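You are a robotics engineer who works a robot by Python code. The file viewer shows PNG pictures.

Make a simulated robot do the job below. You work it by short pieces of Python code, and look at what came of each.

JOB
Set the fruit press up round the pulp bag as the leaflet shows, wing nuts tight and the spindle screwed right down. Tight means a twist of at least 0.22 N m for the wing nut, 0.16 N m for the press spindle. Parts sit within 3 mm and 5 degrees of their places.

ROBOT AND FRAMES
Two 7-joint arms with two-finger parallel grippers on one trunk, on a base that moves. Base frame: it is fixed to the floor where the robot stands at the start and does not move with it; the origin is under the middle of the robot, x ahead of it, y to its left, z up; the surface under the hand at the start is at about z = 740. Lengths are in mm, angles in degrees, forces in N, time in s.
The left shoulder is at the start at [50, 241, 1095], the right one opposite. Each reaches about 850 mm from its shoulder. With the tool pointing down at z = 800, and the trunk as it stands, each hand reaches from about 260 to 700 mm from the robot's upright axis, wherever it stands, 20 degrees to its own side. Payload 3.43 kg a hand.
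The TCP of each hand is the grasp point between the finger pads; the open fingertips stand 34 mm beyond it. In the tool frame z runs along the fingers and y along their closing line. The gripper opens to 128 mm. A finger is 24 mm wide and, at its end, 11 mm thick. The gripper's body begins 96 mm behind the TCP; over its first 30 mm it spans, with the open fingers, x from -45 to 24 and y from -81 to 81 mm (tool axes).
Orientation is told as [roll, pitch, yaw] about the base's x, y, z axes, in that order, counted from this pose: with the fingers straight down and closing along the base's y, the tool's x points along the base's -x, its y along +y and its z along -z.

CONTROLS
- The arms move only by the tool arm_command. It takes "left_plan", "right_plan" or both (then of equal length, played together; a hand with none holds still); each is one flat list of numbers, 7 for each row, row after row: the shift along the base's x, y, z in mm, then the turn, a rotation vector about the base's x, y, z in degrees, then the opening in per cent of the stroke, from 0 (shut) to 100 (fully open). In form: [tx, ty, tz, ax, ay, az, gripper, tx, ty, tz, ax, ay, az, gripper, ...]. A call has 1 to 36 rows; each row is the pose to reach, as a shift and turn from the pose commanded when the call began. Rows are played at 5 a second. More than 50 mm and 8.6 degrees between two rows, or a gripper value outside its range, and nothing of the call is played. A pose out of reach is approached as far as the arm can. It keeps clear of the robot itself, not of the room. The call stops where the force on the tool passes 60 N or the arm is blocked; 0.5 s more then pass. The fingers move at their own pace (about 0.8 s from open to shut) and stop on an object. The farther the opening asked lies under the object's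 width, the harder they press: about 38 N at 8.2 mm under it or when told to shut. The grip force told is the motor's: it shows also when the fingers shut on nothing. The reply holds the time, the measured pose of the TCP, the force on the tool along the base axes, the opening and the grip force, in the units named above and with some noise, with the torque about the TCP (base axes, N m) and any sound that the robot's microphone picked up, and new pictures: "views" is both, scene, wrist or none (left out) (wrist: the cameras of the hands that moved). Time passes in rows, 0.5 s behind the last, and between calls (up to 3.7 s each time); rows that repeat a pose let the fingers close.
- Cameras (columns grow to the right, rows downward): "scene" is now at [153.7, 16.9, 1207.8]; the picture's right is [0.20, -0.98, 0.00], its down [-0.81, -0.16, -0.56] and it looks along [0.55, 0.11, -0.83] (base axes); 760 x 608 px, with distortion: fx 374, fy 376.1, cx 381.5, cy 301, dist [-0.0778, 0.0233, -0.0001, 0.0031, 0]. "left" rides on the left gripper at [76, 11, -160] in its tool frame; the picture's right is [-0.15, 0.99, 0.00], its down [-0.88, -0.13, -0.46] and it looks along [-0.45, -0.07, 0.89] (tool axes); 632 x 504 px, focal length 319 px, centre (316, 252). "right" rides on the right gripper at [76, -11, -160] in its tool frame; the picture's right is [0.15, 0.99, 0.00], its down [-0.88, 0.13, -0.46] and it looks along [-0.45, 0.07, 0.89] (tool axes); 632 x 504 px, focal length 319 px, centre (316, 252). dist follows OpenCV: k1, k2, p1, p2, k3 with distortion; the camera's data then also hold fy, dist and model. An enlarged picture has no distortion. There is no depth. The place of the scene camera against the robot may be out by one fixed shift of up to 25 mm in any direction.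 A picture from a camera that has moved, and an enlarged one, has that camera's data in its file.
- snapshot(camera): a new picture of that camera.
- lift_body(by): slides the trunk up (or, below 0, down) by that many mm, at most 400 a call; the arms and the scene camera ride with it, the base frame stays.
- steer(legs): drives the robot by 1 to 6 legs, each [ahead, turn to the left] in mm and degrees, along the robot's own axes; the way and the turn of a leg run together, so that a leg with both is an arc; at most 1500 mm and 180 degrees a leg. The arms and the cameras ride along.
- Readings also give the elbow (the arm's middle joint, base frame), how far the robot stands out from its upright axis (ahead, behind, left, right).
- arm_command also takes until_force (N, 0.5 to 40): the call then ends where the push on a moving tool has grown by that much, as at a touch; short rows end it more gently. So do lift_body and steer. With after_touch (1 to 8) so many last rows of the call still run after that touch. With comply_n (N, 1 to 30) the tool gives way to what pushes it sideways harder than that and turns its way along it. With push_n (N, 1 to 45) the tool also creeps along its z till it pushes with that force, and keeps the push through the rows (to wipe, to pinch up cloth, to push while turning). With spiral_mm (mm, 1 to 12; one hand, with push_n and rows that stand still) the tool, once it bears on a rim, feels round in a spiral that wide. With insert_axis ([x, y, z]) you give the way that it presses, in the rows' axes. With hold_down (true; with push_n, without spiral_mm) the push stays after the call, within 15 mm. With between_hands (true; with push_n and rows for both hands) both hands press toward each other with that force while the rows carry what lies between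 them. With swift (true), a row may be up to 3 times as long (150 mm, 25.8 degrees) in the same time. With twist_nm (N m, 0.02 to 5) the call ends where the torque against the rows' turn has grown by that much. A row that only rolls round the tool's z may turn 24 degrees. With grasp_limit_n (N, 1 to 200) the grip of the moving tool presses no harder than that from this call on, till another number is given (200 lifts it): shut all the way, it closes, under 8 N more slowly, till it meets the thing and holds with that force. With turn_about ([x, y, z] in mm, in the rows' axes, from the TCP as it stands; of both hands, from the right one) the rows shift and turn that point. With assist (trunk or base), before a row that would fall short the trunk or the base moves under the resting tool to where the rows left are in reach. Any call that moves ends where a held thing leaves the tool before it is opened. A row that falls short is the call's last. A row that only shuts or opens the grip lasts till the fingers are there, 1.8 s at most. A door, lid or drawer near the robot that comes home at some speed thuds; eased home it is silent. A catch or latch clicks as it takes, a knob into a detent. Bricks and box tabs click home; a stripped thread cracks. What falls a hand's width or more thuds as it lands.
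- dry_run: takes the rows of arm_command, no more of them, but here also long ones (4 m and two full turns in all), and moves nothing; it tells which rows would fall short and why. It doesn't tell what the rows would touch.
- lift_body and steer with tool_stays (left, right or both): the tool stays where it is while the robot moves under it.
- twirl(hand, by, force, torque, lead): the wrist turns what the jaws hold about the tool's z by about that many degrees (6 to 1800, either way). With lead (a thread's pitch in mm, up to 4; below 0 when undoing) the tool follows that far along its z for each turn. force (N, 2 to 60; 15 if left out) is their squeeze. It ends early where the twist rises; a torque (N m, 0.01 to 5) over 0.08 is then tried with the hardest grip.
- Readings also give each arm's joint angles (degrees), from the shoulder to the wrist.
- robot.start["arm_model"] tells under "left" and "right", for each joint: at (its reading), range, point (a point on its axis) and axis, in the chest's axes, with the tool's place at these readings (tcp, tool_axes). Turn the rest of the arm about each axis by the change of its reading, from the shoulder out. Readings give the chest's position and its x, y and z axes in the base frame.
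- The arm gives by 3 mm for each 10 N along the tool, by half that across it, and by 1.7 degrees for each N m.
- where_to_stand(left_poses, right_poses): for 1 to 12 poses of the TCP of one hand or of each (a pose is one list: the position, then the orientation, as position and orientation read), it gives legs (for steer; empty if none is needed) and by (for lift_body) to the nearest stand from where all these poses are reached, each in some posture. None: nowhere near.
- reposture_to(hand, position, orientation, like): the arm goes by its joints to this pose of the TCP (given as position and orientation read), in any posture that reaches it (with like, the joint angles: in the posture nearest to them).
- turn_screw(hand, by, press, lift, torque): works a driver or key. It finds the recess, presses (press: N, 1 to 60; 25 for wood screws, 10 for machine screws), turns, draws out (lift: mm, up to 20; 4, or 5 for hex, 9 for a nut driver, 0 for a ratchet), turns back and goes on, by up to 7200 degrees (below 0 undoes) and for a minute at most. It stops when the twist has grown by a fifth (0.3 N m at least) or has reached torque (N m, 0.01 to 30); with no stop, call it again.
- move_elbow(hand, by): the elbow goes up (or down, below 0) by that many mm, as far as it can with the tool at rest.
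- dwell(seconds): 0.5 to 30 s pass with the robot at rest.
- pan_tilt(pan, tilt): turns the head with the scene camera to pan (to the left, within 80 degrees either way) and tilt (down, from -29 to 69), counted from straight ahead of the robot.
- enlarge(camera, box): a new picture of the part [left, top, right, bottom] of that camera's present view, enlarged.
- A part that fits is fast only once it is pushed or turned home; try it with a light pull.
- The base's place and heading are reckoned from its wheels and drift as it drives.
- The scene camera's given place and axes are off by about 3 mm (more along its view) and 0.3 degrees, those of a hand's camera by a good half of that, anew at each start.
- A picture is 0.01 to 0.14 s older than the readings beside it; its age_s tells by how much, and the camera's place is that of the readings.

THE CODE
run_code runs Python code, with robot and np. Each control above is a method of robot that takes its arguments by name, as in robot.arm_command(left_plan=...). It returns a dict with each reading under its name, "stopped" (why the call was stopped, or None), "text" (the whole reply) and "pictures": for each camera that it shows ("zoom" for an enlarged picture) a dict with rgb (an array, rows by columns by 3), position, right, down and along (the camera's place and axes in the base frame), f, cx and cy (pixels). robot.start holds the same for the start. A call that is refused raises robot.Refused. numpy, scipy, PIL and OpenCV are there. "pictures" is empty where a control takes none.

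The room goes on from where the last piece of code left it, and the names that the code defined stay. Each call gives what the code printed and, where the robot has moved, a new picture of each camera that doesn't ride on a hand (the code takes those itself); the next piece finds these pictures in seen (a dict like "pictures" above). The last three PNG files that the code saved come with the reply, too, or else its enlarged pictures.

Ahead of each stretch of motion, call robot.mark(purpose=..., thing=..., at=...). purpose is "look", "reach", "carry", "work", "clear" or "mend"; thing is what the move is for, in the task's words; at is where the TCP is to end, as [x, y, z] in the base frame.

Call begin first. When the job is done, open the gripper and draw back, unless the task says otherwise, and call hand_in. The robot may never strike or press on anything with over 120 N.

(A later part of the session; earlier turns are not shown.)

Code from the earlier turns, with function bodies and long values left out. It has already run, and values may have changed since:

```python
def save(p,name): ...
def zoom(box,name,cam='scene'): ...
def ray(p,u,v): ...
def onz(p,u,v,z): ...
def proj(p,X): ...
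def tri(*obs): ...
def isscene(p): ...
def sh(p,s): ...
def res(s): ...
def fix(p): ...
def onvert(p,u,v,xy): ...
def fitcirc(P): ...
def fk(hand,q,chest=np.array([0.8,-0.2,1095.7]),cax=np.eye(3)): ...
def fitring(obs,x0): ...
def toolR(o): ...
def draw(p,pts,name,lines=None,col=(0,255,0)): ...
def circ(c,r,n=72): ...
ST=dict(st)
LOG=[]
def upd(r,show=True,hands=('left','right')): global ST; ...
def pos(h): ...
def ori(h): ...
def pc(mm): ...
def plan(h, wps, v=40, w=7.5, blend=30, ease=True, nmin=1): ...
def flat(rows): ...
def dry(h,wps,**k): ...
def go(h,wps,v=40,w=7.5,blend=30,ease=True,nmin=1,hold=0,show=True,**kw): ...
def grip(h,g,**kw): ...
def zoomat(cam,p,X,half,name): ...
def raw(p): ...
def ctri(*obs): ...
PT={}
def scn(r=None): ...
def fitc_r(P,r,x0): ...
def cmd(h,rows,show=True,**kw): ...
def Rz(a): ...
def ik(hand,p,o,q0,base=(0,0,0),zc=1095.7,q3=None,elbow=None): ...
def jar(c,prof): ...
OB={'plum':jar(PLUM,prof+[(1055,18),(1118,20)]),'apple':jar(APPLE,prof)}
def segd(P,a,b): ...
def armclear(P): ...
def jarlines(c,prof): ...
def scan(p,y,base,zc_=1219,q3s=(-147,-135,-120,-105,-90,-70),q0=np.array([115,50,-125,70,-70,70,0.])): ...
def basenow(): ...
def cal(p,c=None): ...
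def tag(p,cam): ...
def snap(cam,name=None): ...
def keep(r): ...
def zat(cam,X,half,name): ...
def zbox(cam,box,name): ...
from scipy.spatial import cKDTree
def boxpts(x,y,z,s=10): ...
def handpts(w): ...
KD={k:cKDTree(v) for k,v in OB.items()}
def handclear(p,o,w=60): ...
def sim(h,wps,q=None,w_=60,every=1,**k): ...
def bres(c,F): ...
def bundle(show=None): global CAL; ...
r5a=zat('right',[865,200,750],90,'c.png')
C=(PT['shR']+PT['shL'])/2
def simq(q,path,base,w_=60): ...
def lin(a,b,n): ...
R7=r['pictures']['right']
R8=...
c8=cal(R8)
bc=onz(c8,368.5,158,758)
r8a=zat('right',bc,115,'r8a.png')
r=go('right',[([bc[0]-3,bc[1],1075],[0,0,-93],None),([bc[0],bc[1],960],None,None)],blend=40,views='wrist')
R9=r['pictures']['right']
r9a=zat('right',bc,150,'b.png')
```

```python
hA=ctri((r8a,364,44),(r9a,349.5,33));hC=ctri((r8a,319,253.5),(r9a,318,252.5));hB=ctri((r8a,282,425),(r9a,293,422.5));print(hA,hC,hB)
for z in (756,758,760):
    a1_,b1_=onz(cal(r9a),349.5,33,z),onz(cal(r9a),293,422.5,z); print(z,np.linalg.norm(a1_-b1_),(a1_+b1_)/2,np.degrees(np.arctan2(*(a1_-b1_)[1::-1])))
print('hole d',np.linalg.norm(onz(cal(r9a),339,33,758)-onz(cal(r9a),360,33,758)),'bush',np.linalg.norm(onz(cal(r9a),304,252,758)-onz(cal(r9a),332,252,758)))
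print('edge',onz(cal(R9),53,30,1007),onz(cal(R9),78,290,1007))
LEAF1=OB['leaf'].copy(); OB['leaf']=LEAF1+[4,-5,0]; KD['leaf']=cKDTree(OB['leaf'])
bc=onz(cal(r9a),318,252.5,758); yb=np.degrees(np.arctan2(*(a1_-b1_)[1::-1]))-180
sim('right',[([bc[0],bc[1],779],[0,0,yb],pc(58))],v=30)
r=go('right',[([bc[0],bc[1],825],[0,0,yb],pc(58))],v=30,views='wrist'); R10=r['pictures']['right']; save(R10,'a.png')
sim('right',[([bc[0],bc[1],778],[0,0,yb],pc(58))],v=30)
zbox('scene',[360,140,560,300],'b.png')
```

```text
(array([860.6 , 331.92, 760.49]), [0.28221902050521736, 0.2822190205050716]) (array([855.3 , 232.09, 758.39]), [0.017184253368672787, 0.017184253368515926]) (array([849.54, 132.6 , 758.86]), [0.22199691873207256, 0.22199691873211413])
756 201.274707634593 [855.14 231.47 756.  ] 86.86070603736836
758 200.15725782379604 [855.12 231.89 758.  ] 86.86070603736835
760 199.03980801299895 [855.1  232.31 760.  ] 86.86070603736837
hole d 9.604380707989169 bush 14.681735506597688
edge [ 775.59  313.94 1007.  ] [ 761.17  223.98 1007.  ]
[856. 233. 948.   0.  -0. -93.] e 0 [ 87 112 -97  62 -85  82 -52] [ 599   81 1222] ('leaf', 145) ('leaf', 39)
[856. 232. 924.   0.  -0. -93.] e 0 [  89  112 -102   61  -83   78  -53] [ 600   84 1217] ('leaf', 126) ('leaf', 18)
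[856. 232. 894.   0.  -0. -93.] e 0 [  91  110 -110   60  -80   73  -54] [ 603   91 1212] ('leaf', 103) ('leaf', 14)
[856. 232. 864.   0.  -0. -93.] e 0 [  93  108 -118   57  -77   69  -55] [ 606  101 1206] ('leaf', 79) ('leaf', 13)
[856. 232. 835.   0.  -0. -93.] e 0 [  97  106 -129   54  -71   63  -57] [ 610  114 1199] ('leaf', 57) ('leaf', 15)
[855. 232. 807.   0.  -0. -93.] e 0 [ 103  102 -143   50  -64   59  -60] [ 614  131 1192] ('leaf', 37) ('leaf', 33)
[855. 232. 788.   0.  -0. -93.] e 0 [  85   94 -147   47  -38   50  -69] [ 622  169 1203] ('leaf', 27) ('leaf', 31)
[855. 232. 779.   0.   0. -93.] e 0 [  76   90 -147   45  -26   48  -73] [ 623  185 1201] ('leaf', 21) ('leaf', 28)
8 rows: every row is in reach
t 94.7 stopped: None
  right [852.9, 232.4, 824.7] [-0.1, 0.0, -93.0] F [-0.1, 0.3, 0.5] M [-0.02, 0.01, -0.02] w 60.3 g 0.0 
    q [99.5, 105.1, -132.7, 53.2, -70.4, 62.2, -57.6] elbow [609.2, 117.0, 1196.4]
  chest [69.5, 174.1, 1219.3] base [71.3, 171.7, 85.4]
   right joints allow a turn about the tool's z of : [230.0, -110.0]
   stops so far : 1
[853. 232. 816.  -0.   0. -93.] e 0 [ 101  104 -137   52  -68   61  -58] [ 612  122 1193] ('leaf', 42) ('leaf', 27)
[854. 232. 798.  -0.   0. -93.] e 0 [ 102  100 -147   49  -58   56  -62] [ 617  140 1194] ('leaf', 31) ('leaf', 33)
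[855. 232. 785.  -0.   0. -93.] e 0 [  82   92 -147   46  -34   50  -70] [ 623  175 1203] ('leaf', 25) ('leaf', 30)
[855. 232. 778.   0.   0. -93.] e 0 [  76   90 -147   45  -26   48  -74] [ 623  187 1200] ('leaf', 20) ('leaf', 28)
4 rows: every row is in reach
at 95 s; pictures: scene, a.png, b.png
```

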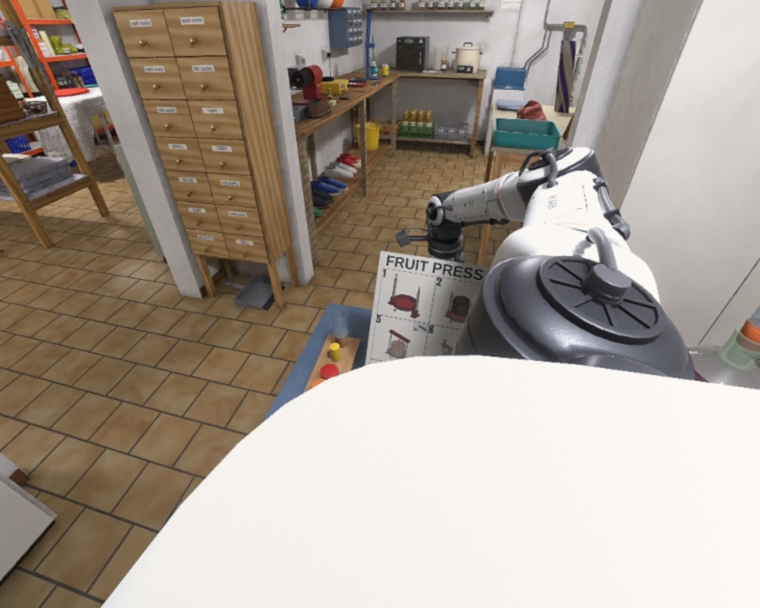

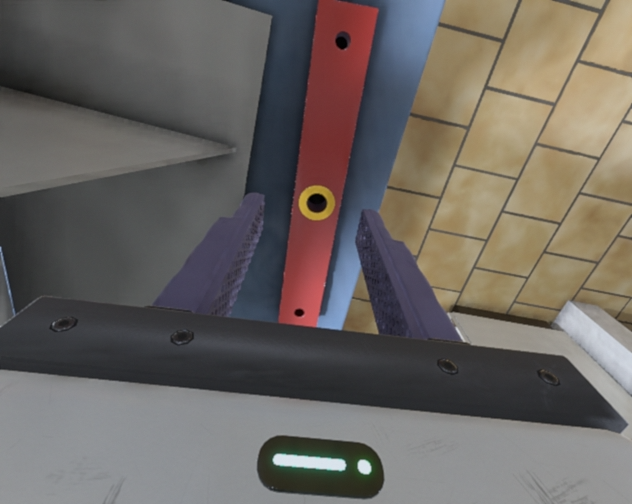

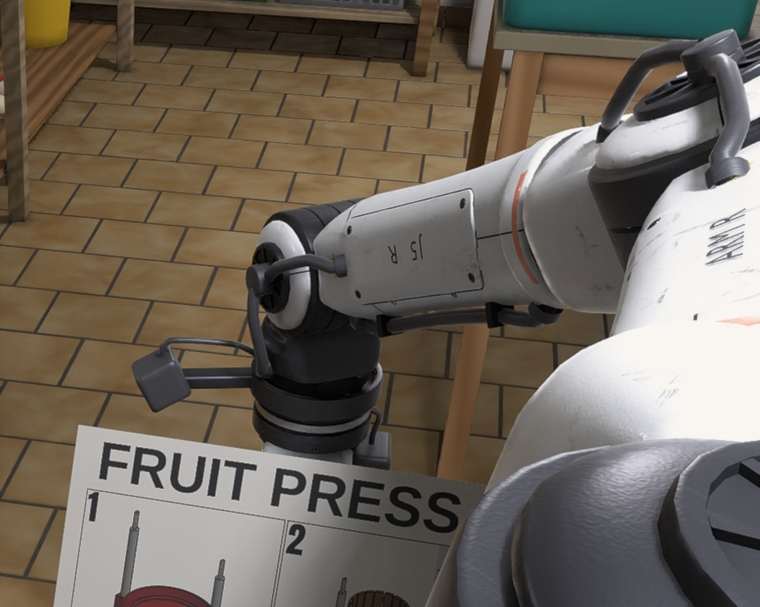

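```python
r10a=zat('right',bc,60,'r10a.png')
r=upd(robot.move_elbow(hand='right',by=25),hands=('right',))
bc2=onz(cal(R10),317,203,758); print(bc2)
sim('right',[([bc2[0],bc2[1],777],[0,0,yb],pc(58))],v=15)
```

```text
t 95.8 stopped: None
  right [853.2, 231.7, 823.4] [-0.1, 0.0, -93.0] F [0.8, -0.7, -0.3] M [0.0, -0.02, -0.02] w 60.3 g 0.0 
    q [82.6, 101.8, -126.8, 53.1, -58.6, 57.4, -60.2] elbow [616.1, 131.0, 1211.6]
  chest [69.5, 174.2, 1218.8] base [71.3, 171.7, 85.4]
   stops so far : 1
[856.48 233.38 758.  ]
[854. 232. 819.  -0.   0. -93.] e 0 [  83  101 -129   52  -57   57  -61] [ 616  135 1212] ('leaf', 47) ('leaf', 25)
[854. 232. 810.  -0.   0. -93.] e 0 [  84   99 -133   51  -53   55  -63] [ 618  143 1209] ('leaf', 41) ('leaf', 30)
[855. 233. 798.  -0.   0. -93.] e 0 [  85   97 -140   49  -46   53  -65] [ 620  156 1206] ('leaf', 34) ('leaf', 33)
[856. 233. 788.  -0.   0. -93.] e 0 [  83   93 -146   46  -36   50  -69] [ 622  171 1203] ('leaf', 27) ('leaf', 31)
[856. 233. 781.  -0.   0. -93.] e 0 [  77   90 -147   45  -28   49  -73] [ 623  185 1200] ('leaf', 22) ('leaf', 29)
[856. 233. 777.   0.   0. -93.] e 0 [  74   89 -147   44  -24   48  -74] [ 624  190 1198] ('leaf', 20) ('leaf', 28)
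6 rows: every row is in reach
at 96 s; pictures: scene, r10a.png
```

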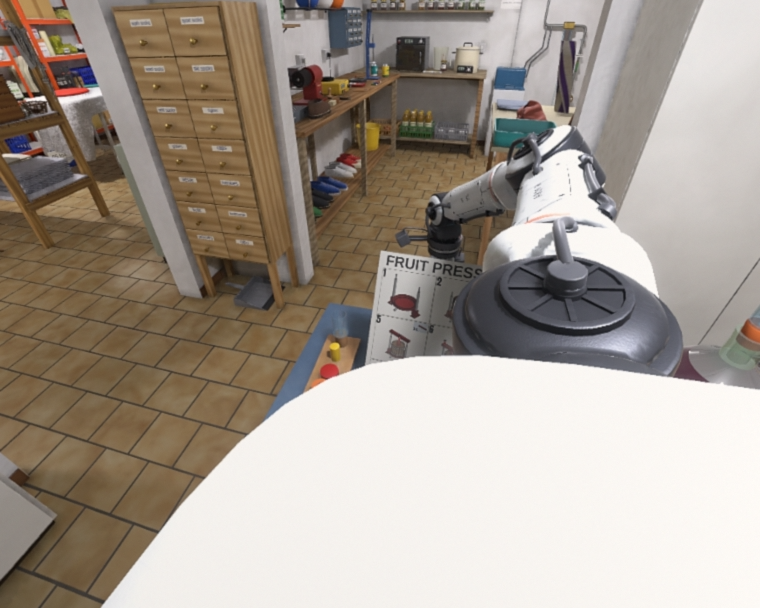

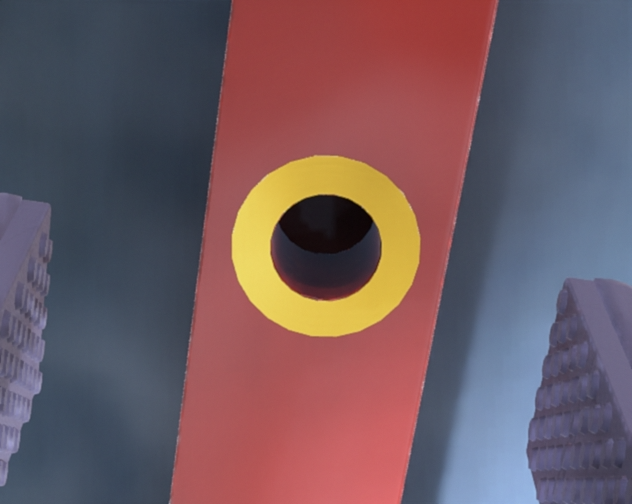

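```python
r=go('right',[([856,233,776],[0,0,yb],pc(56))],v=12,until_force=6)
P,_,_=fk('right',ST['right_joint angles'],np.array(ST['chest position']),ST['chest axes']); print(armclear(P))
if not r['stopped']:
    r=grip('right',0,views='wrist'); R11=r['pictures']['right']; save(R11,'a.png')
    zbox('scene',[360,140,560,300],'b.png')
```

```text
t 98.1 stopped: None
  right [856.3, 230.9, 778.4] [-0.1, 0.0, -93.0] F [0.0, 0.0, -0.5] M [0.0, -0.01, -0.01] w 57.1 g 0.1 
    q [74.1, 88.6, -147.9, 43.1, -21.9, 48.7, -75.5] elbow [624.5, 192.8, 1200.2]
  chest [69.6, 174.2, 1219.7] base [71.3, 171.7, 85.4]
   right joints allow a turn about the tool's z of : [240.0, -90.0]
   stops so far : 1
{'plum': 297, 'apple': 504, 'leaf': 21, 'spindle': 526}
t 99.1 stopped: None
  right [856.0, 231.0, 778.5] [-0.2, 0.0, -93.5] F [-3.9, -0.6, 1.1] M [0.02, -0.04, 0.04] w 33.7 g 37.6 
    q [73.2, 88.3, -147.8, 42.7, -20.6, 48.9, -75.7] elbow [623.9, 191.8, 1194.9]
  chest [69.1, 174.1, 1219.7] base [71.3, 171.7, 85.4]
   left_mean force : [-0.15, 0.07, 0.34]
   right_mean force : [-1.59, 0.01, 0.26]
   right joints allow a turn about the tool's z of : [240.0, -90.0]
   stops so far : 1
at 99 s; pictures: scene, a.png, b.png
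```

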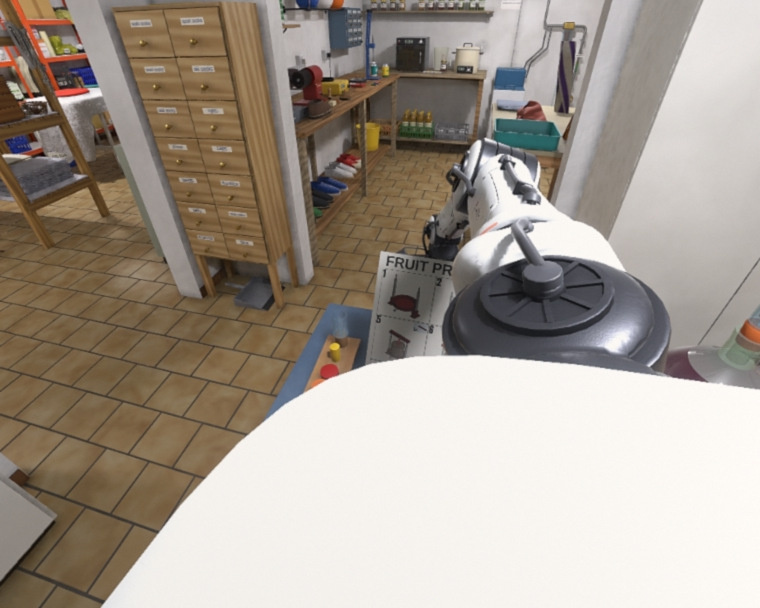

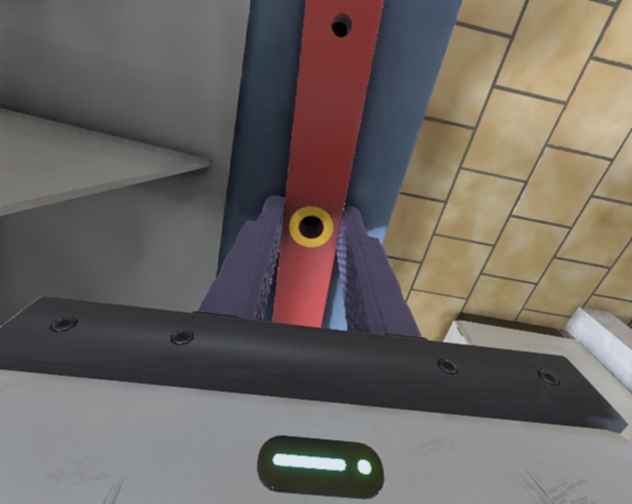

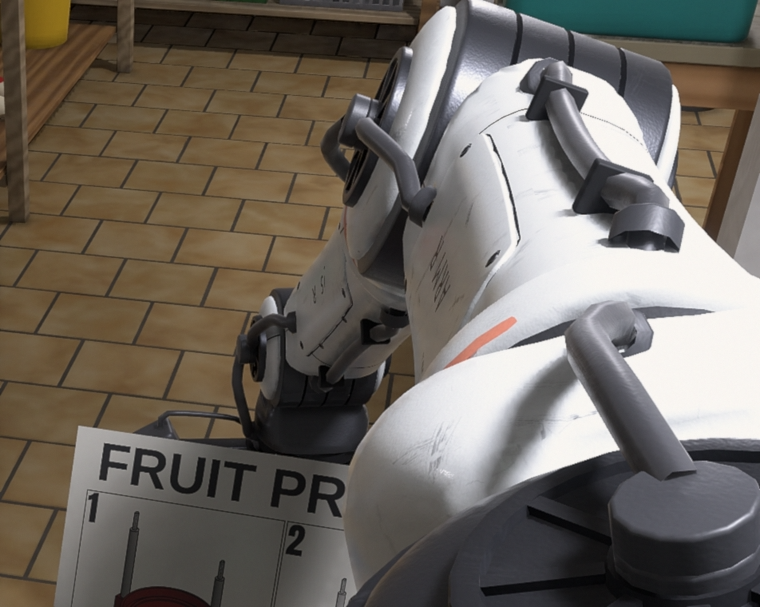

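```python
T=pos('right');Rt=toolR(ori('right'))
r11a=zbox('right',[258,185,364,270],'b.png'); r11b=zbox('right',[290,0,396,85],'c.png')
wp=[([856,231,1082],[0,0,-93.3],None),([765,235,1084],None,None)]
sim('right',wp,blend=35,every=2)
robot.mark(purpose='carry',thing='cross beam',at=[478,215,967])
r=go('right',wp,v=34,blend=35,views='wrist'); save(r['pictures']['right'],'a.png')
```

```text
[856. 231. 794.  -0.   0. -93.] e 0 [  75   94 -138   47  -37   51  -69] [ 622  169 1207] ('leaf', 32) ('leaf', 34)
[856. 231. 862.  -0.   0. -93.] e 0 [  71  105 -111   56  -61   61  -58] [ 612  120 1233] ('leaf', 82) ('leaf', 14)
[856. 231. 938.  -0.   0. -93.] e 0 [ 66 111 -93  61 -70  73 -55] [ 602   94 1256] ('leaf', 144) ('leaf', 30)
[ 856.  231. 1013.   -0.    0.  -93.] e 0 [ 62 115 -78  62 -74  84 -54] [ 595   85 1276] ('leaf', 207) ('leaf', 73)
[ 836.  232. 1080.   -0.    0.  -93.] e 0 [ 59 119 -66  67 -75  93 -50] [ 583   70 1298] ('plum', 230) ('leaf', 73)
[ 777.  234. 1084.    0.    0.  -93.] e 0 [ 62 128 -68  86 -73  91 -41] [ 555   32 1311] ('plum', 213) ('leaf', 43)
[ 765.  235. 1084.    0.    0.  -93.] e 0 [ 62 130 -68  89 -73  90 -39] [ 550   25 1313] ('plum', 211) ('leaf', 43)
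12 rows: every row is in reach
t 103.1 stopped: None
  right [766.4, 236.6, 1083.4] [0.2, -0.2, -92.9] F [0.4, -0.2, -9.3] M [-0.01, 0.02, 0.02] w 33.7 g 38.2 
    q [59.4, 130.2, -67.3, 88.7, -71.0, 88.8, -39.5] elbow [548.1, 29.3, 1321.2]
  chest [69.6, 174.4, 1219.4] base [71.3, 171.7, 85.4]
   right joints allow a turn about the tool's z of : [250.0, -130.0]
   stops so far : 1
at 103 s; pictures: scene, b.png, c.png, a.png
```

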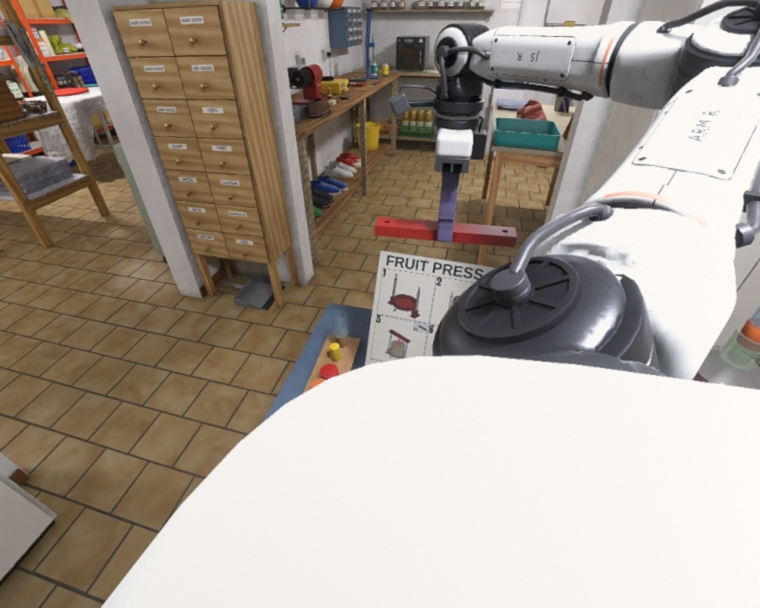

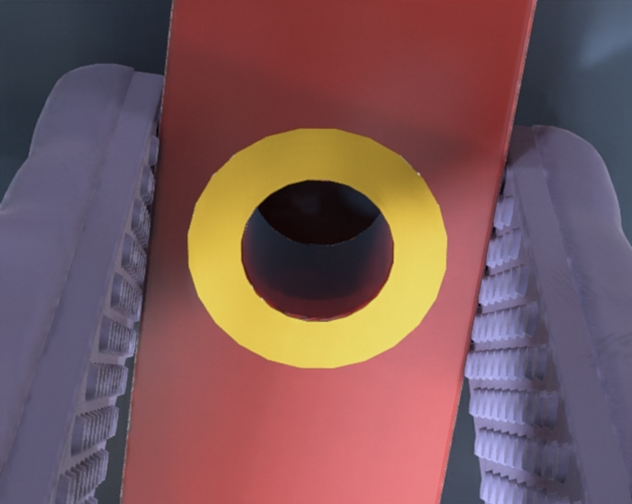

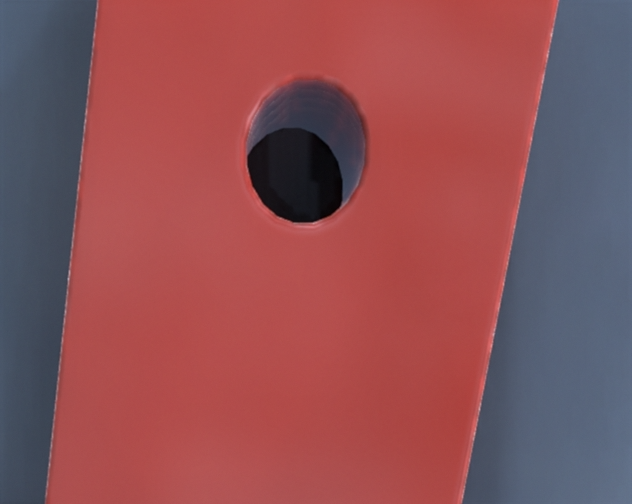

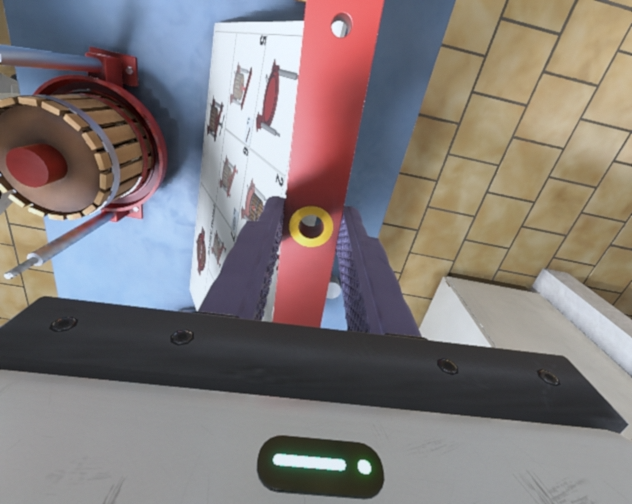

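```python
r=upd(robot.steer(legs=[[-172,-1.4]]),hands=('right',))
q=np.array(ST['right_joint angles']); base,zc_=basenow(); T=pos('right');o=ori('right')
for i,hd in enumerate(np.linspace(base[2],34,21)):
    q,P,e=ik('right',T,o,q,(base[0],base[1],hd),zc_)
    if i%4==0: print(round(hd),q.round(),P[3].round(),round(e),armclear(P))
```

```text
t 104.9 stopped: None
  right [752.7, 52.3, 1085.2] [0.2, -0.2, -94.2] F [0.1, -0.2, -9.8] M [0.01, -0.03, -0.01] w 33.7 g 38.1 
    q [59.4, 130.2, -67.2, 88.7, -71.0, 88.9, -39.5] elbow [528.5, -151.0, 1319.4]
  chest [55.1, 5.3, 1219.3] base [54.9, 5.1, 84.0]
   stops so far : 1
84 [ 59. 130. -67.  89. -71.  89. -39.] [ 531. -151. 1321.] 0 {'plum': 156, 'apple': 293, 'leaf': 270, 'spindle': 475}
74 [ 52. 115. -52.  88. -75.  93. -33.] [ 554. -173. 1300.] 0 {'plum': 131, 'apple': 267, 'leaf': 265, 'spindle': 444}
64 [ 52.  90. -33.  84. -92. 109. -29.] [ 580. -175. 1227.] 0 {'plum': 63, 'apple': 216, 'leaf': 220, 'spindle': 368}
54 [  74.   69.  -48.   76. -103.  115.  -30.] [ 582. -163. 1199.] 0 {'plum': 37, 'apple': 204, 'leaf': 200, 'spindle': 349}
44 [  82.   51.  -54.   65. -109.  114.  -34.] [ 568. -154. 1203.] 0 {'plum': 40, 'apple': 206, 'leaf': 205, 'spindle': 361}
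34 [  88.   31.  -59.   48. -113.  111.  -40.] [ 541. -136. 1221.] 0 {'plum': 62, 'apple': 221, 'leaf': 224, 'spindle': 395}
at 105 s; pictures: scene
```

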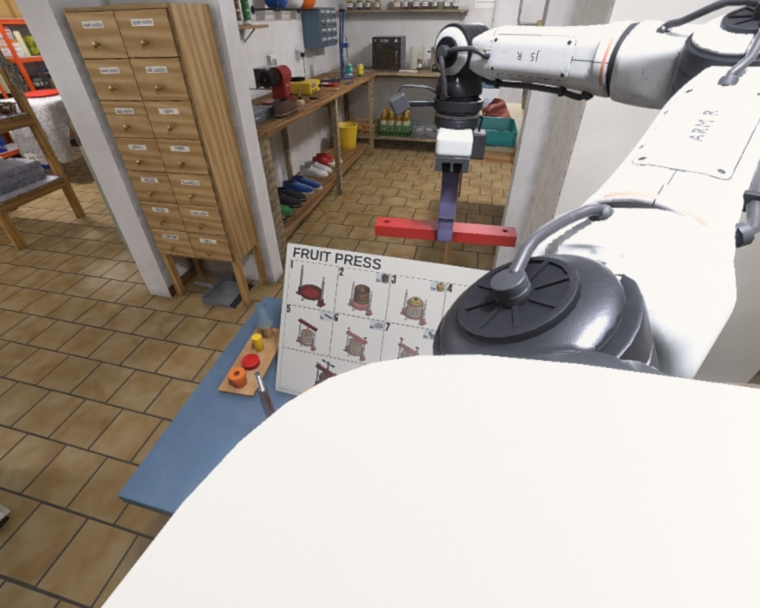

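```python
r=go('right',[([680,135,1135],[0,0,-95],None)],v=30)
r=upd(robot.steer(legs=[[0,-51]],tool_stays='right'),hands=('right',))
r=upd(robot.pan_tilt(pan=-28,tilt=48),show=False)
EPOCH=3; S30=snap('scene'); R12=snap('right','a.png')
s9=zat('scene',[C[0],C[1],895],90,'c.png')
```

```text
t 106.5 stopped: None
  right [680.4, 136.3, 1133.3] [0.1, 0.1, -94.9] F [0.6, -0.5, -9.2] M [-0.04, -0.01, 0.04] w 33.7 g 37.9 
    q [51.8, 128.2, -49.2, 100.2, -66.4, 94.2, -20.0] elbow [533.5, -125.3, 1343.5]
  chest [55.0, 5.3, 1219.3] base [54.9, 4.6, 84.0]
   right joints allow a turn about the tool's z of : [210.0, -150.0]
   stops so far : 1
t 109.3 stopped: None
  right [679.3, 139.7, 1136.0] [-0.1, 0.2, -94.7] F [-0.1, 0.9, -9.7] M [0.0, 0.0, -0.03] w 33.7 g 38.0 
    q [31.8, 108.4, -19.5, 96.0, -72.6, 101.3, -12.8] elbow [571.9, -135.0, 1309.4]
  chest [54.9, 5.4, 1219.0] base [56.3, 3.1, 72.7]
   stops so far : 1
   cut short : leg 1
at 111 s; pictures: scene, a.png, c.png
```

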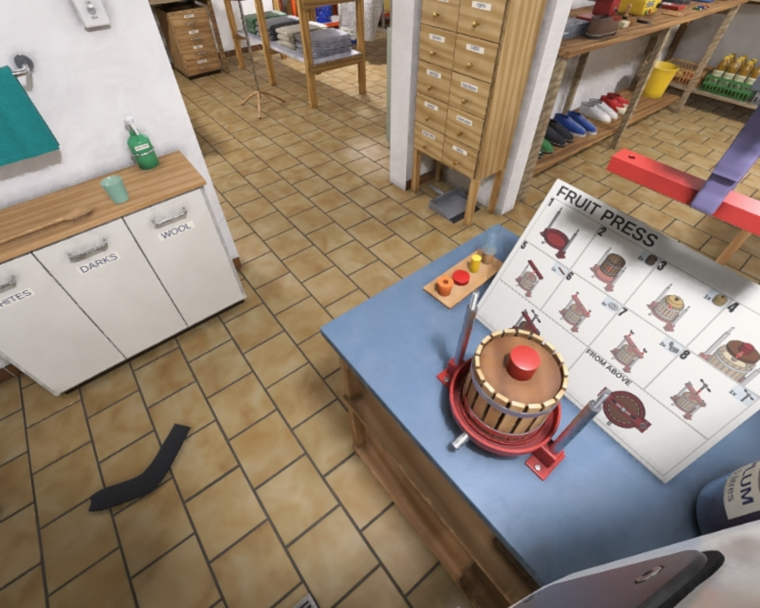

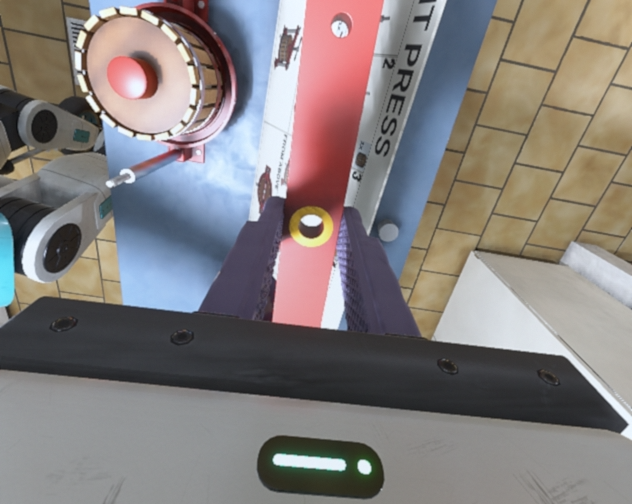

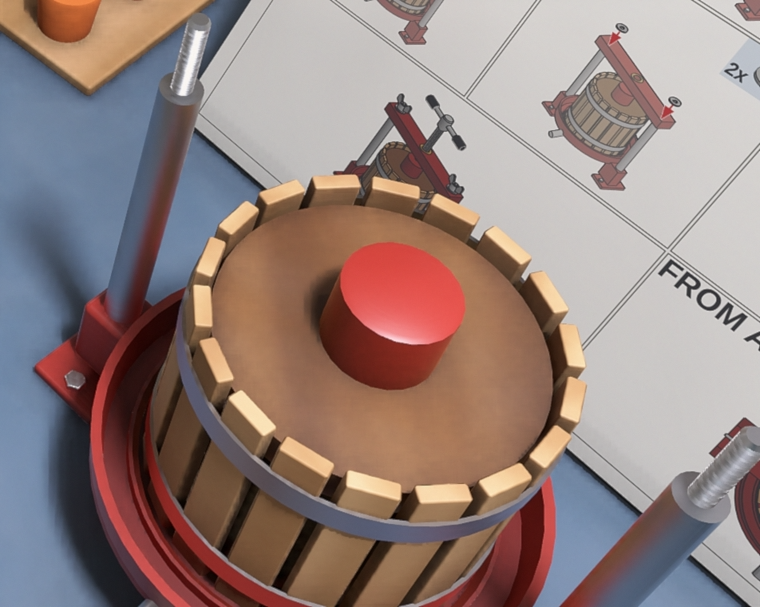

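```python
print(LOG[-2]['text'][-600:])
base,zc_=basenow(); T=pos('right');o=ori('right')
for q1 in (30,60,90,110,130):
    q=np.array([q1,105,-20-(q1-30)*0.6,96,-85,108,-12.])
    for hd in np.linspace(base[2],34,12):
        q,P,e=ik('right',T,o,q,(base[0],base[1],hd),zc_)
        if hd==base[2] or abs(hd-55)<2 or hd==34: print(q1,round(hd),q.round(),P[3].round(),round(e),armclear(P)['plum'])
```

```text
, 139.7, 1136.0]
right_orientation: [-0.1, 0.2, -94.7]
right_contact_force: [-0.1, 0.9, -9.7]
right_wrist_torque: [0.0, 0.0, -0.03]
right_gripper_width: 33.7
right_grasp_force: 38.0
right_joint angles: [31.8, 108.4, -19.5, 96.0, -72.6, 101.3, -12.8]
right_elbow: [571.9, -135.0, 1309.4]
trunk travel left (down, up): [-390.0, 11.0]
robot x, y, heading: [56.3, 3.1, 72.7]
stands out: [418.0, 280.0, 548.0, 627.0]
chest position: [54.9, 5.4, 1219.0]
chest axes: [[0.2947, 0.9556, -0.0005], [-0.9556, 0.2947, 0.0008], [0.0009, 0.0003, 1.0]]
head pan, tilt: [-78.0, 38.0]
stops so far: 1
cut short: leg 1
30 73 [ 36. 104. -20.  96. -76. 106. -11.] [ 581. -132. 1286.] 0 118
30 55 [-29. 131.  24.  83. -54.  84. -20.] [ 538. -126. 1391.] 0 199
30 34 [-66. 147.  76.  66. -72.  92. -20.] [ 523. -154. 1324.] 20 162
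60 73 [ 60.  96. -35.  96. -84. 115. -10.] [ 593. -119. 1244.] 0 82
60 55 [-30. 130.  25.  83. -55.  84. -20.] [ 539. -127. 1389.] 0 198
60 34 [-66. 147.  76.  66. -72.  92. -20.] [ 523. -154. 1324.] 20 162
90 73 [ 62.  96. -36.  96. -84. 115. -10.] [ 593. -119. 1243.] 0 81
90 55 [-30. 130.  25.  83. -54.  84. -20.] [ 539. -127. 1389.] 0 198
90 34 [-66. 147.  76.  66. -72.  92. -20.] [ 523. -154. 1324.] 20 162
110 73 [ 62.  96. -36.  96. -84. 115. -10.] [ 593. -119. 1243.] 0 81
110 55 [-30. 130.  25.  83. -54.  84. -20.] [ 539. -127. 1389.] 0 198
110 34 [-66. 147.  76.  66. -72.  92. -20.] [ 523. -154. 1324.] 20 162
130 73 [ 62.  96. -36.  96. -84. 115. -10.] [ 593. -119. 1243.] 0 81
130 55 [-30. 130.  25.  83. -54.  84. -20.] [ 539. -127. 1389.] 0 198
130 34 [-66. 147.  76.  66. -72.  92. -20.] [ 523. -154. 1324.] 20 162
at 111 s; pictures: none, as the robot has not moved
```

```python
r12a=zat('right',PT['studR'],53,'a.png')
print(onz(cal(R12),110,183,963),onz(cal(s9),200,19,963),onz(cal(s9),181,89,928),onz(cal(s9),700,497,928))
Tg,Rg_=r11a['T'],r11a['R']
bC=Rg_.T@(onz(cal(r11a),317.5,249.5,758.3)-Tg); bL=Rg_.T@(onz(cal(r11b),306,151,758.3)-Tg); print(bC,bL,np.linalg.norm(bC-bL))
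wp=[([490,212,1070],[0,0,-96],None),([477,213,1022],None,None)]
sim('right',wp,blend=40,v=25)
```

```text
[469.49 111.64 963.  ] [484.44 306.24 963.  ] [483.18 305.81 928.  ] [460.15 107.85 928.  ]
[ 1.57  0.4  20.2 ] [101.75  -0.11  20.2 ] 100.1825814384222
[ 671.  143. 1133.   -0.    0.  -95.] e 0 [ 32 108 -19  98 -72 101 -11] [ 574 -136 1306] ('plum', 135) ('leaf', 110)
[ 655.  149. 1127.   -0.    0.  -95.] e 0 [ 32 108 -19 101 -72 100  -7] [ 574 -136 1306] ('plum', 135) ('leaf', 116)
[ 634.  157. 1120.   -0.    0.  -95.] e 0 [ 31 108 -19 106 -72  99  -3] [ 576 -134 1304] ('plum', 133) ('leaf', 127)
[ 613.  165. 1113.   -0.    0.  -95.] e 0 [ 30 107 -17 109 -71  98   2] [ 578 -130 1301] ('plum', 131) ('leaf', 141)
[ 593.  173. 1106.   -0.    0.  -95.] e 0 [ 28 105 -14 113 -72  97   7] [ 582 -125 1296] ('plum', 128) ('leaf', 156)
[ 572.  181. 1099.   -0.    0.  -95.] e 0 [ 24 104 -10 116 -72  97  12] [ 586 -117 1291] ('plum', 124) ('leaf', 172)
[ 551.  189. 1091.   -0.    0.  -96.] e 0 [ 17 104  -3 119 -72  95  16] [ 588 -108 1294] ('plum', 128) ('leaf', 187)
[ 530.  197. 1084.   -0.    0.  -96.] e 0 [  8 106   3 122 -70  91  20] [ 586  -99 1309] ('plum', 142) ('leaf', 202)
[ 510.  204. 1076.   -0.    0.  -96.] e 0 [  1 109   8 125 -69  86  24] [ 584  -87 1325] ('plum', 158) ('leaf', 217)
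[ 492.  210. 1062.   -0.    0.  -96.] e 0 [ -5 112  11 127 -69  81  27] [ 582  -74 1337] ('plum', 170) ('leaf', 227)
[ 483.  213. 1043.    0.    0.  -96.] e 0 [ -9 113  11 129 -71  77  30] [ 583  -65 1339] ('plum', 174) ('leaf', 226)
[ 479.  213. 1029.    0.    0.  -96.] e 0 [-12 113  11 130 -73  75  31] [ 584  -59 1338] ('plum', 174) ('leaf', 223)
[ 477.  213. 1022.    0.    0.  -96.] e 0 [-13 113  11 130 -74  74  32] [ 585  -56 1338] ('plum', 175) ('leaf', 221)
13 rows: every row is in reach
at 111 s; pictures: scene, a.png
```

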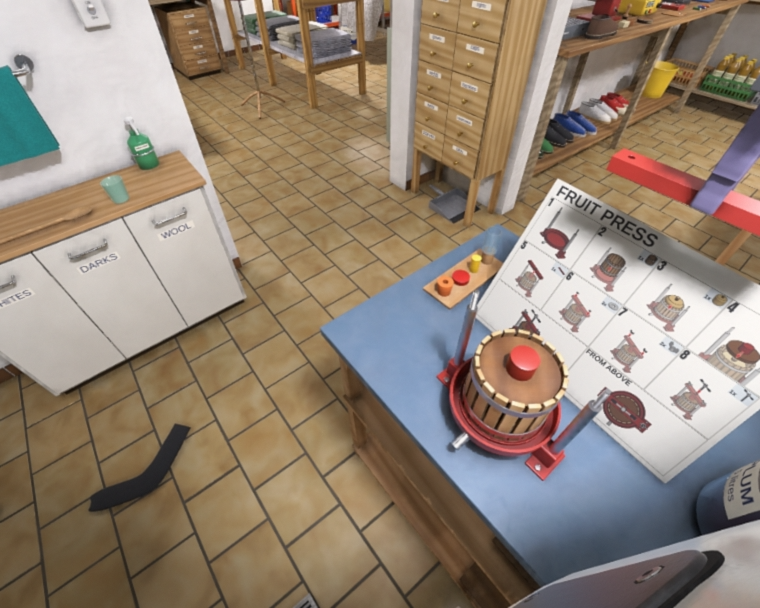

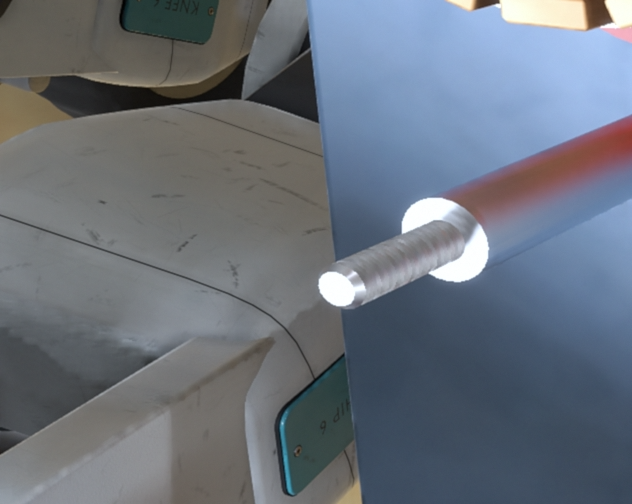

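```python
sR=onz(cal(r12a),336,289,963); print(sR,onz(cal(r12a),445,239,927.8))
wp=[([492,210,1070],[0,0,-96.3],None),([479,210,1022],None,None)]
r=go('right',wp,blend=40,v=30,views='wrist'); R13=r['pictures']['right']; save(R13,'a.png')
sL_=zat('scene',[486,308,975],63,'b.png'); sR_=zat('scene',[464,110,975],63,'c.png')
```

```text
[468.51 110.31 963.  ] [469.04 110.68 927.8 ]
t 113.5 stopped: None
  right [477.0, 209.9, 1021.6] [-0.3, 0.0, -95.9] F [-0.5, 0.5, -8.6] M [-0.01, -0.02, 0.02] w 33.7 g 37.9 
    q [-12.1, 110.8, 11.5, 130.2, -74.7, 75.7, 31.4] elbow [586.7, -61.6, 1326.6]
  chest [54.7, 5.5, 1218.8] base [56.3, 3.1, 72.7]
   right joints allow a turn about the tool's z of : [160.0, -200.0]
   stops so far : 1
at 113 s; pictures: scene, a.png, b.png, c.png
```

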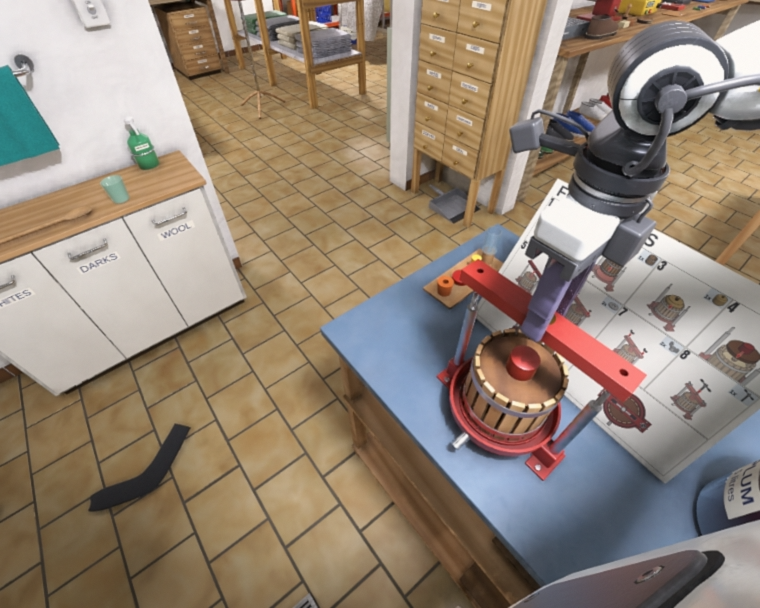

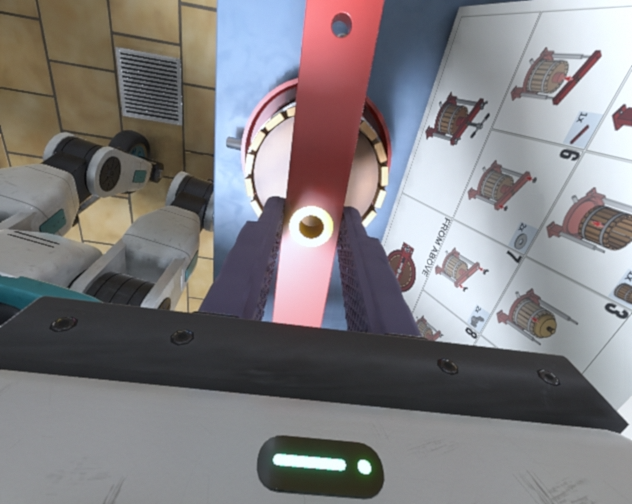

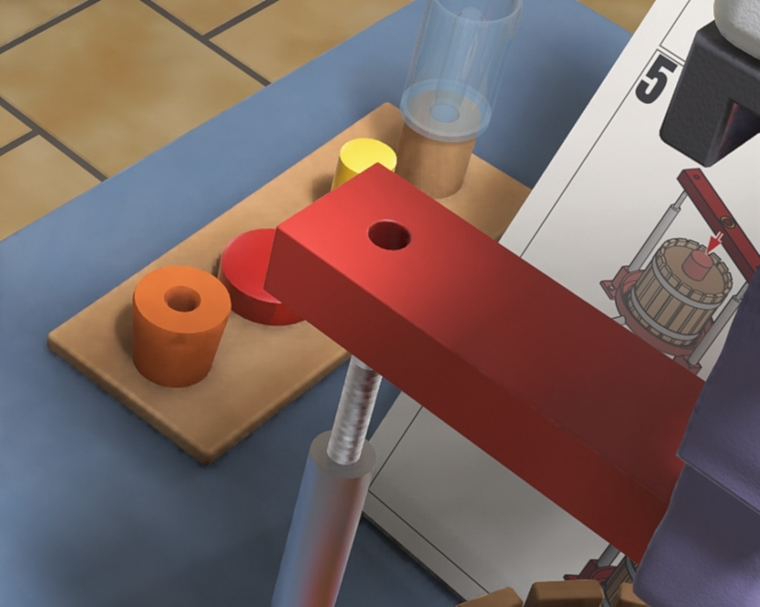

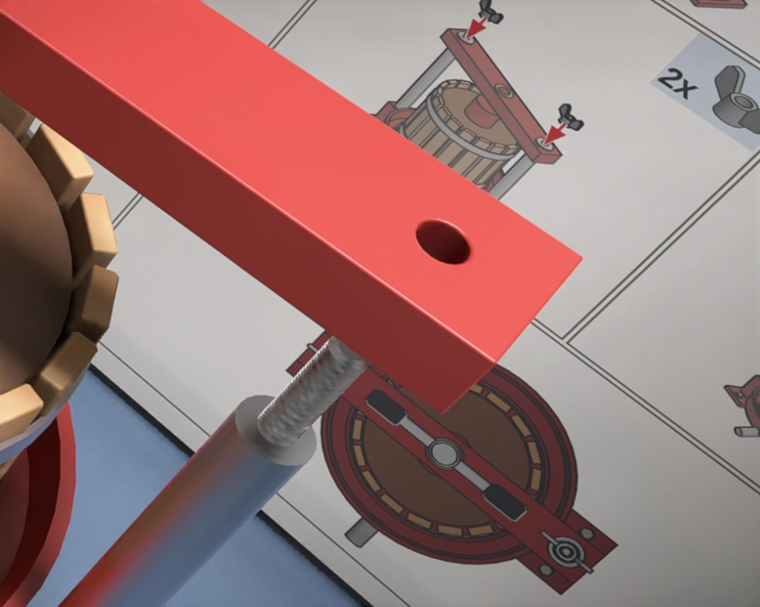

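```python
from scipy.optimize import brentq
def pair(pl,ul,pr,ur,L=200,dz=0):
    z=brentq(lambda z:np.linalg.norm(onz(pl,*ul,z+dz/2)-onz(pr,*ur,z-dz/2))-L,850,1100); return onz(pl,*ul,z+dz/2),onz(pr,*ur,z-dz/2)
cl,cr=cal(sL_),cal(sR_)
for dz in (0,-1):
    hl,hr=pair(cl,(389.5,235),cr,(443.5,242),dz=dz); print('holes',hl,hr)
sl,sr=pair(cl,(342.5,453),cr,(275.5,430.5)); print('shoulders',sl,sr)
print('corners',[onz(cl,*u,hl[2]) for u in [(277,228),(378,164)]],[onz(cr,*u,hr[2]) for u in [(582,259),(495,362)]], onvert(cr,444,412,onz(cr,495,362,hr[2])[:2]),onvert(cl,267,288,onz(cl,277,228,hl[2])[:2]))
r13a=zbox('right',[290,0,396,85],'b.png'); r13b=zbox('right',[220,75,410,227],'c.png')
T=pos('right');Rt=toolR(ori('right')); print(T+Rt@bC,T+Rt@bL,T+Rt@(2*bC-bL))
```

```text
holes [ 481.32  307.56 1001.87] [ 460.92  108.6  1001.87]
holes [ 481.34  307.56 1001.86] [ 459.99  108.71 1002.86]
shoulders [483.87 306.23 927.66] [460.54 107.6  927.66]
corners [array([ 465.83,  326.53, 1001.86]), array([ 498.94,  322.98, 1001.86])] [array([ 474.06,   89.45, 1002.86]), array([ 441.72,   92.84, 1002.86])] [441.69  92.66 984.12] [466.09 326.05 983.36]
[ 477.45  211.43 1001.4 ] [ 487.24  311.13 1001.4 ] [ 467.66  111.73 1001.4 ]
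at 113 s; pictures: b.png, c.png
```

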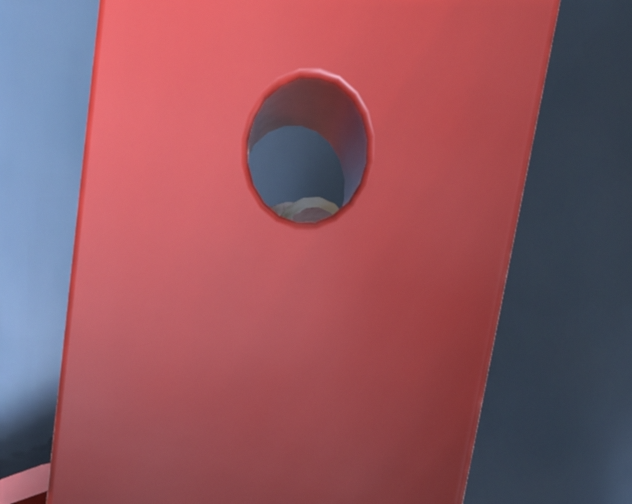

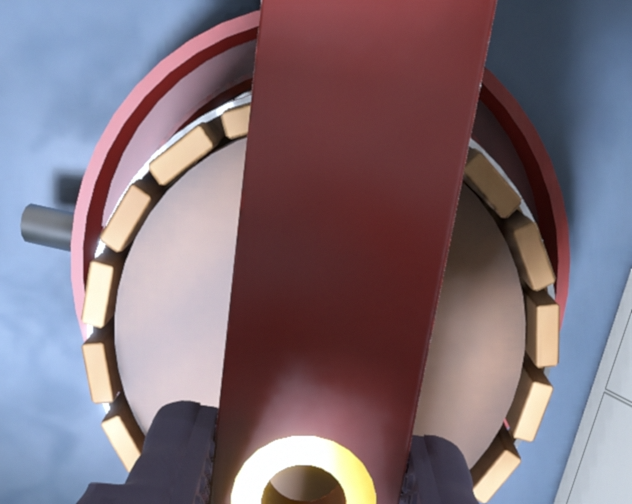

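```python
print(onz(cal(r13a),314,235,962),onz(cal(r13a),308,148,1001.4))
r=cmd('right',[[0.6,-0.6,-7,0,0,-0.3,0],[1.2,-1.1,-13,0,0,-0.6,0],[1.3,-1.2,-16,0,0,-0.65,0]])
r14a=zbox('right',[290,0,396,85],'a.png')
sL_=zat('scene',[486,308,965],63,'b.png'); sR_=zat('scene',[464,110,965],63,'c.png')
```

```text
[489.24 310.29 962.  ] [ 486.11  311.17 1001.4 ]
t 114.6 stopped: None
  right [479.7, 209.5, 1005.8] [-0.1, 0.1, -96.7] F [0.2, 0.2, -10.2] M [0.03, -0.01, 0.0] w 33.7 g 37.6 
    q [-13.9, 110.4, 10.0, 131.0, -77.8, 73.6, 33.2] elbow [588.3, -59.3, 1319.2]
  chest [55.1, 5.8, 1218.5] base [56.3, 3.1, 72.7]
   right joints allow a turn about the tool's z of : [160.0, -200.0]
   stops so far : 1
at 115 s; pictures: scene, a.png, b.png, c.png
```

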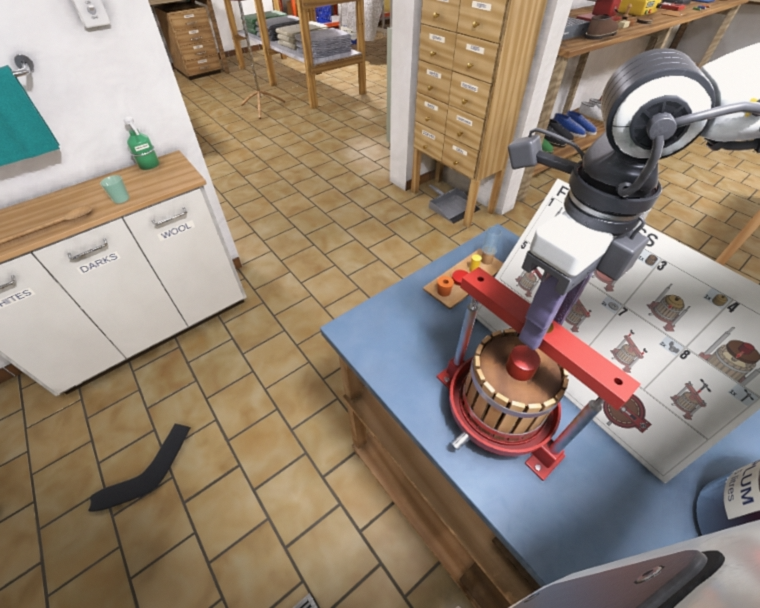

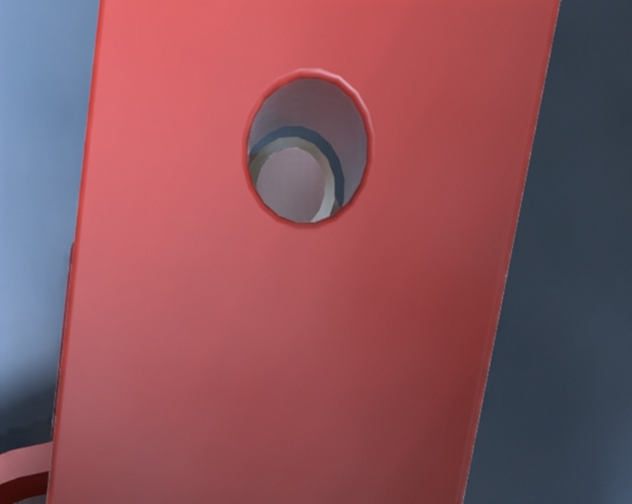

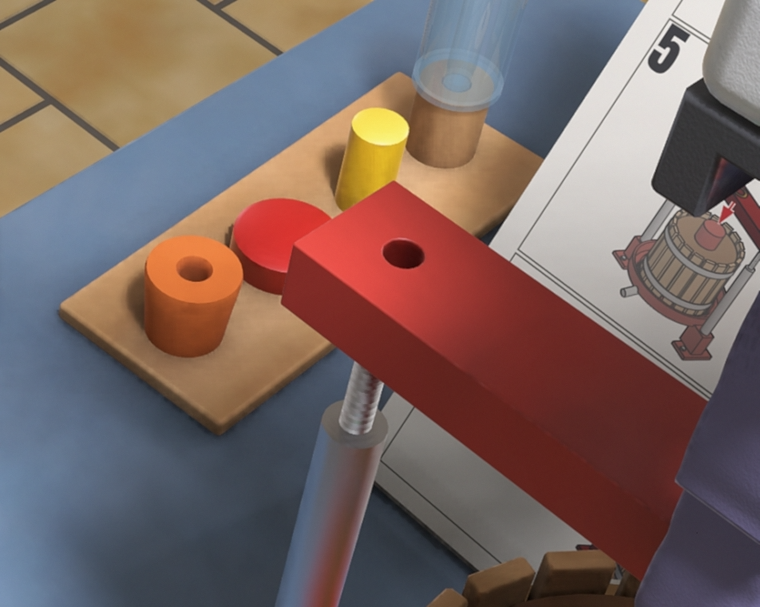

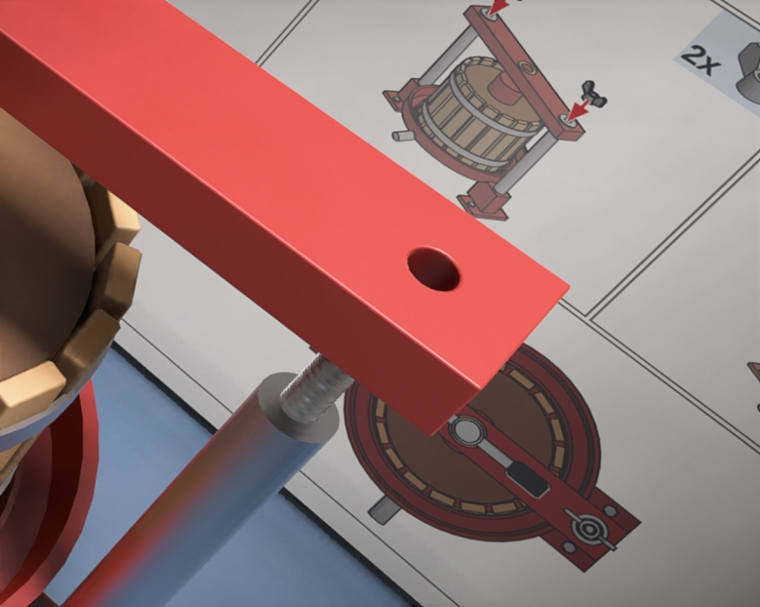

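```python
cl,cr=cal(sL_),cal(sR_)
hl,hr=pair(cl,(404,253.5),cr,(434,268.5)); sl,sr=pair(cl,(355,423),cr,(298,408)); print(hl,hr,sl,sr)
dl,dr=(sl-hl)[:2],(sr-hr)[:2]; print(dl,dr, onz(cal(r14a),290,184,962)-onz(cal(r14a),308,148,985.6))
if max(np.linalg.norm(dl),np.linalg.norm(dr))<1.6:
    d=(dl+dr)/2*0.8
    r=cmd('right',[[d[0],d[1],-z,0,0,0,0] for z in (2,4,6,8,11,15,20,25,30,34,37,40,43,46)],until_force=14,views='wrist'); save(r['pictures']['right'],'a.png')
    s10=zat('scene',[474,208,945],125,'c.png')
```

```text
[484.64 305.6  985.79] [460.9  107.01 985.79] [484.09 306.26 927.41] [460.55 107.65 927.41]
[-0.55  0.66] [-0.36  0.64] [  0.08   0.9  -23.6 ]
t 118.2 stopped: stopped in row 14 (right hand): the force on the tool changed by as much as was asked; the commanded pose now lies on the row's line, as far along as the tool got
  right [479.2, 208.7, 965.3] [-0.1, 0.1, -96.7] F [0.3, -1.5, -7.2] M [0.09, -0.02, 0.04] w 33.7 g 38.2 
    q [-21.6, 110.7, 9.2, 131.1, -83.8, 67.3, 35.2] elbow [592.5, -47.4, 1317.3]
  chest [54.9, 5.8, 1218.4] base [56.3, 3.1, 72.7]
   right joints allow a turn about the tool's z of : [150.0, -200.0]
   stops so far : 1
   stopped in row 14 (right hand) : the force on the tool changed by as much as was asked; the commanded pose now lies on the row's line, as far along as the tool got
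at 118 s; pictures: scene, a.png, c.png
```

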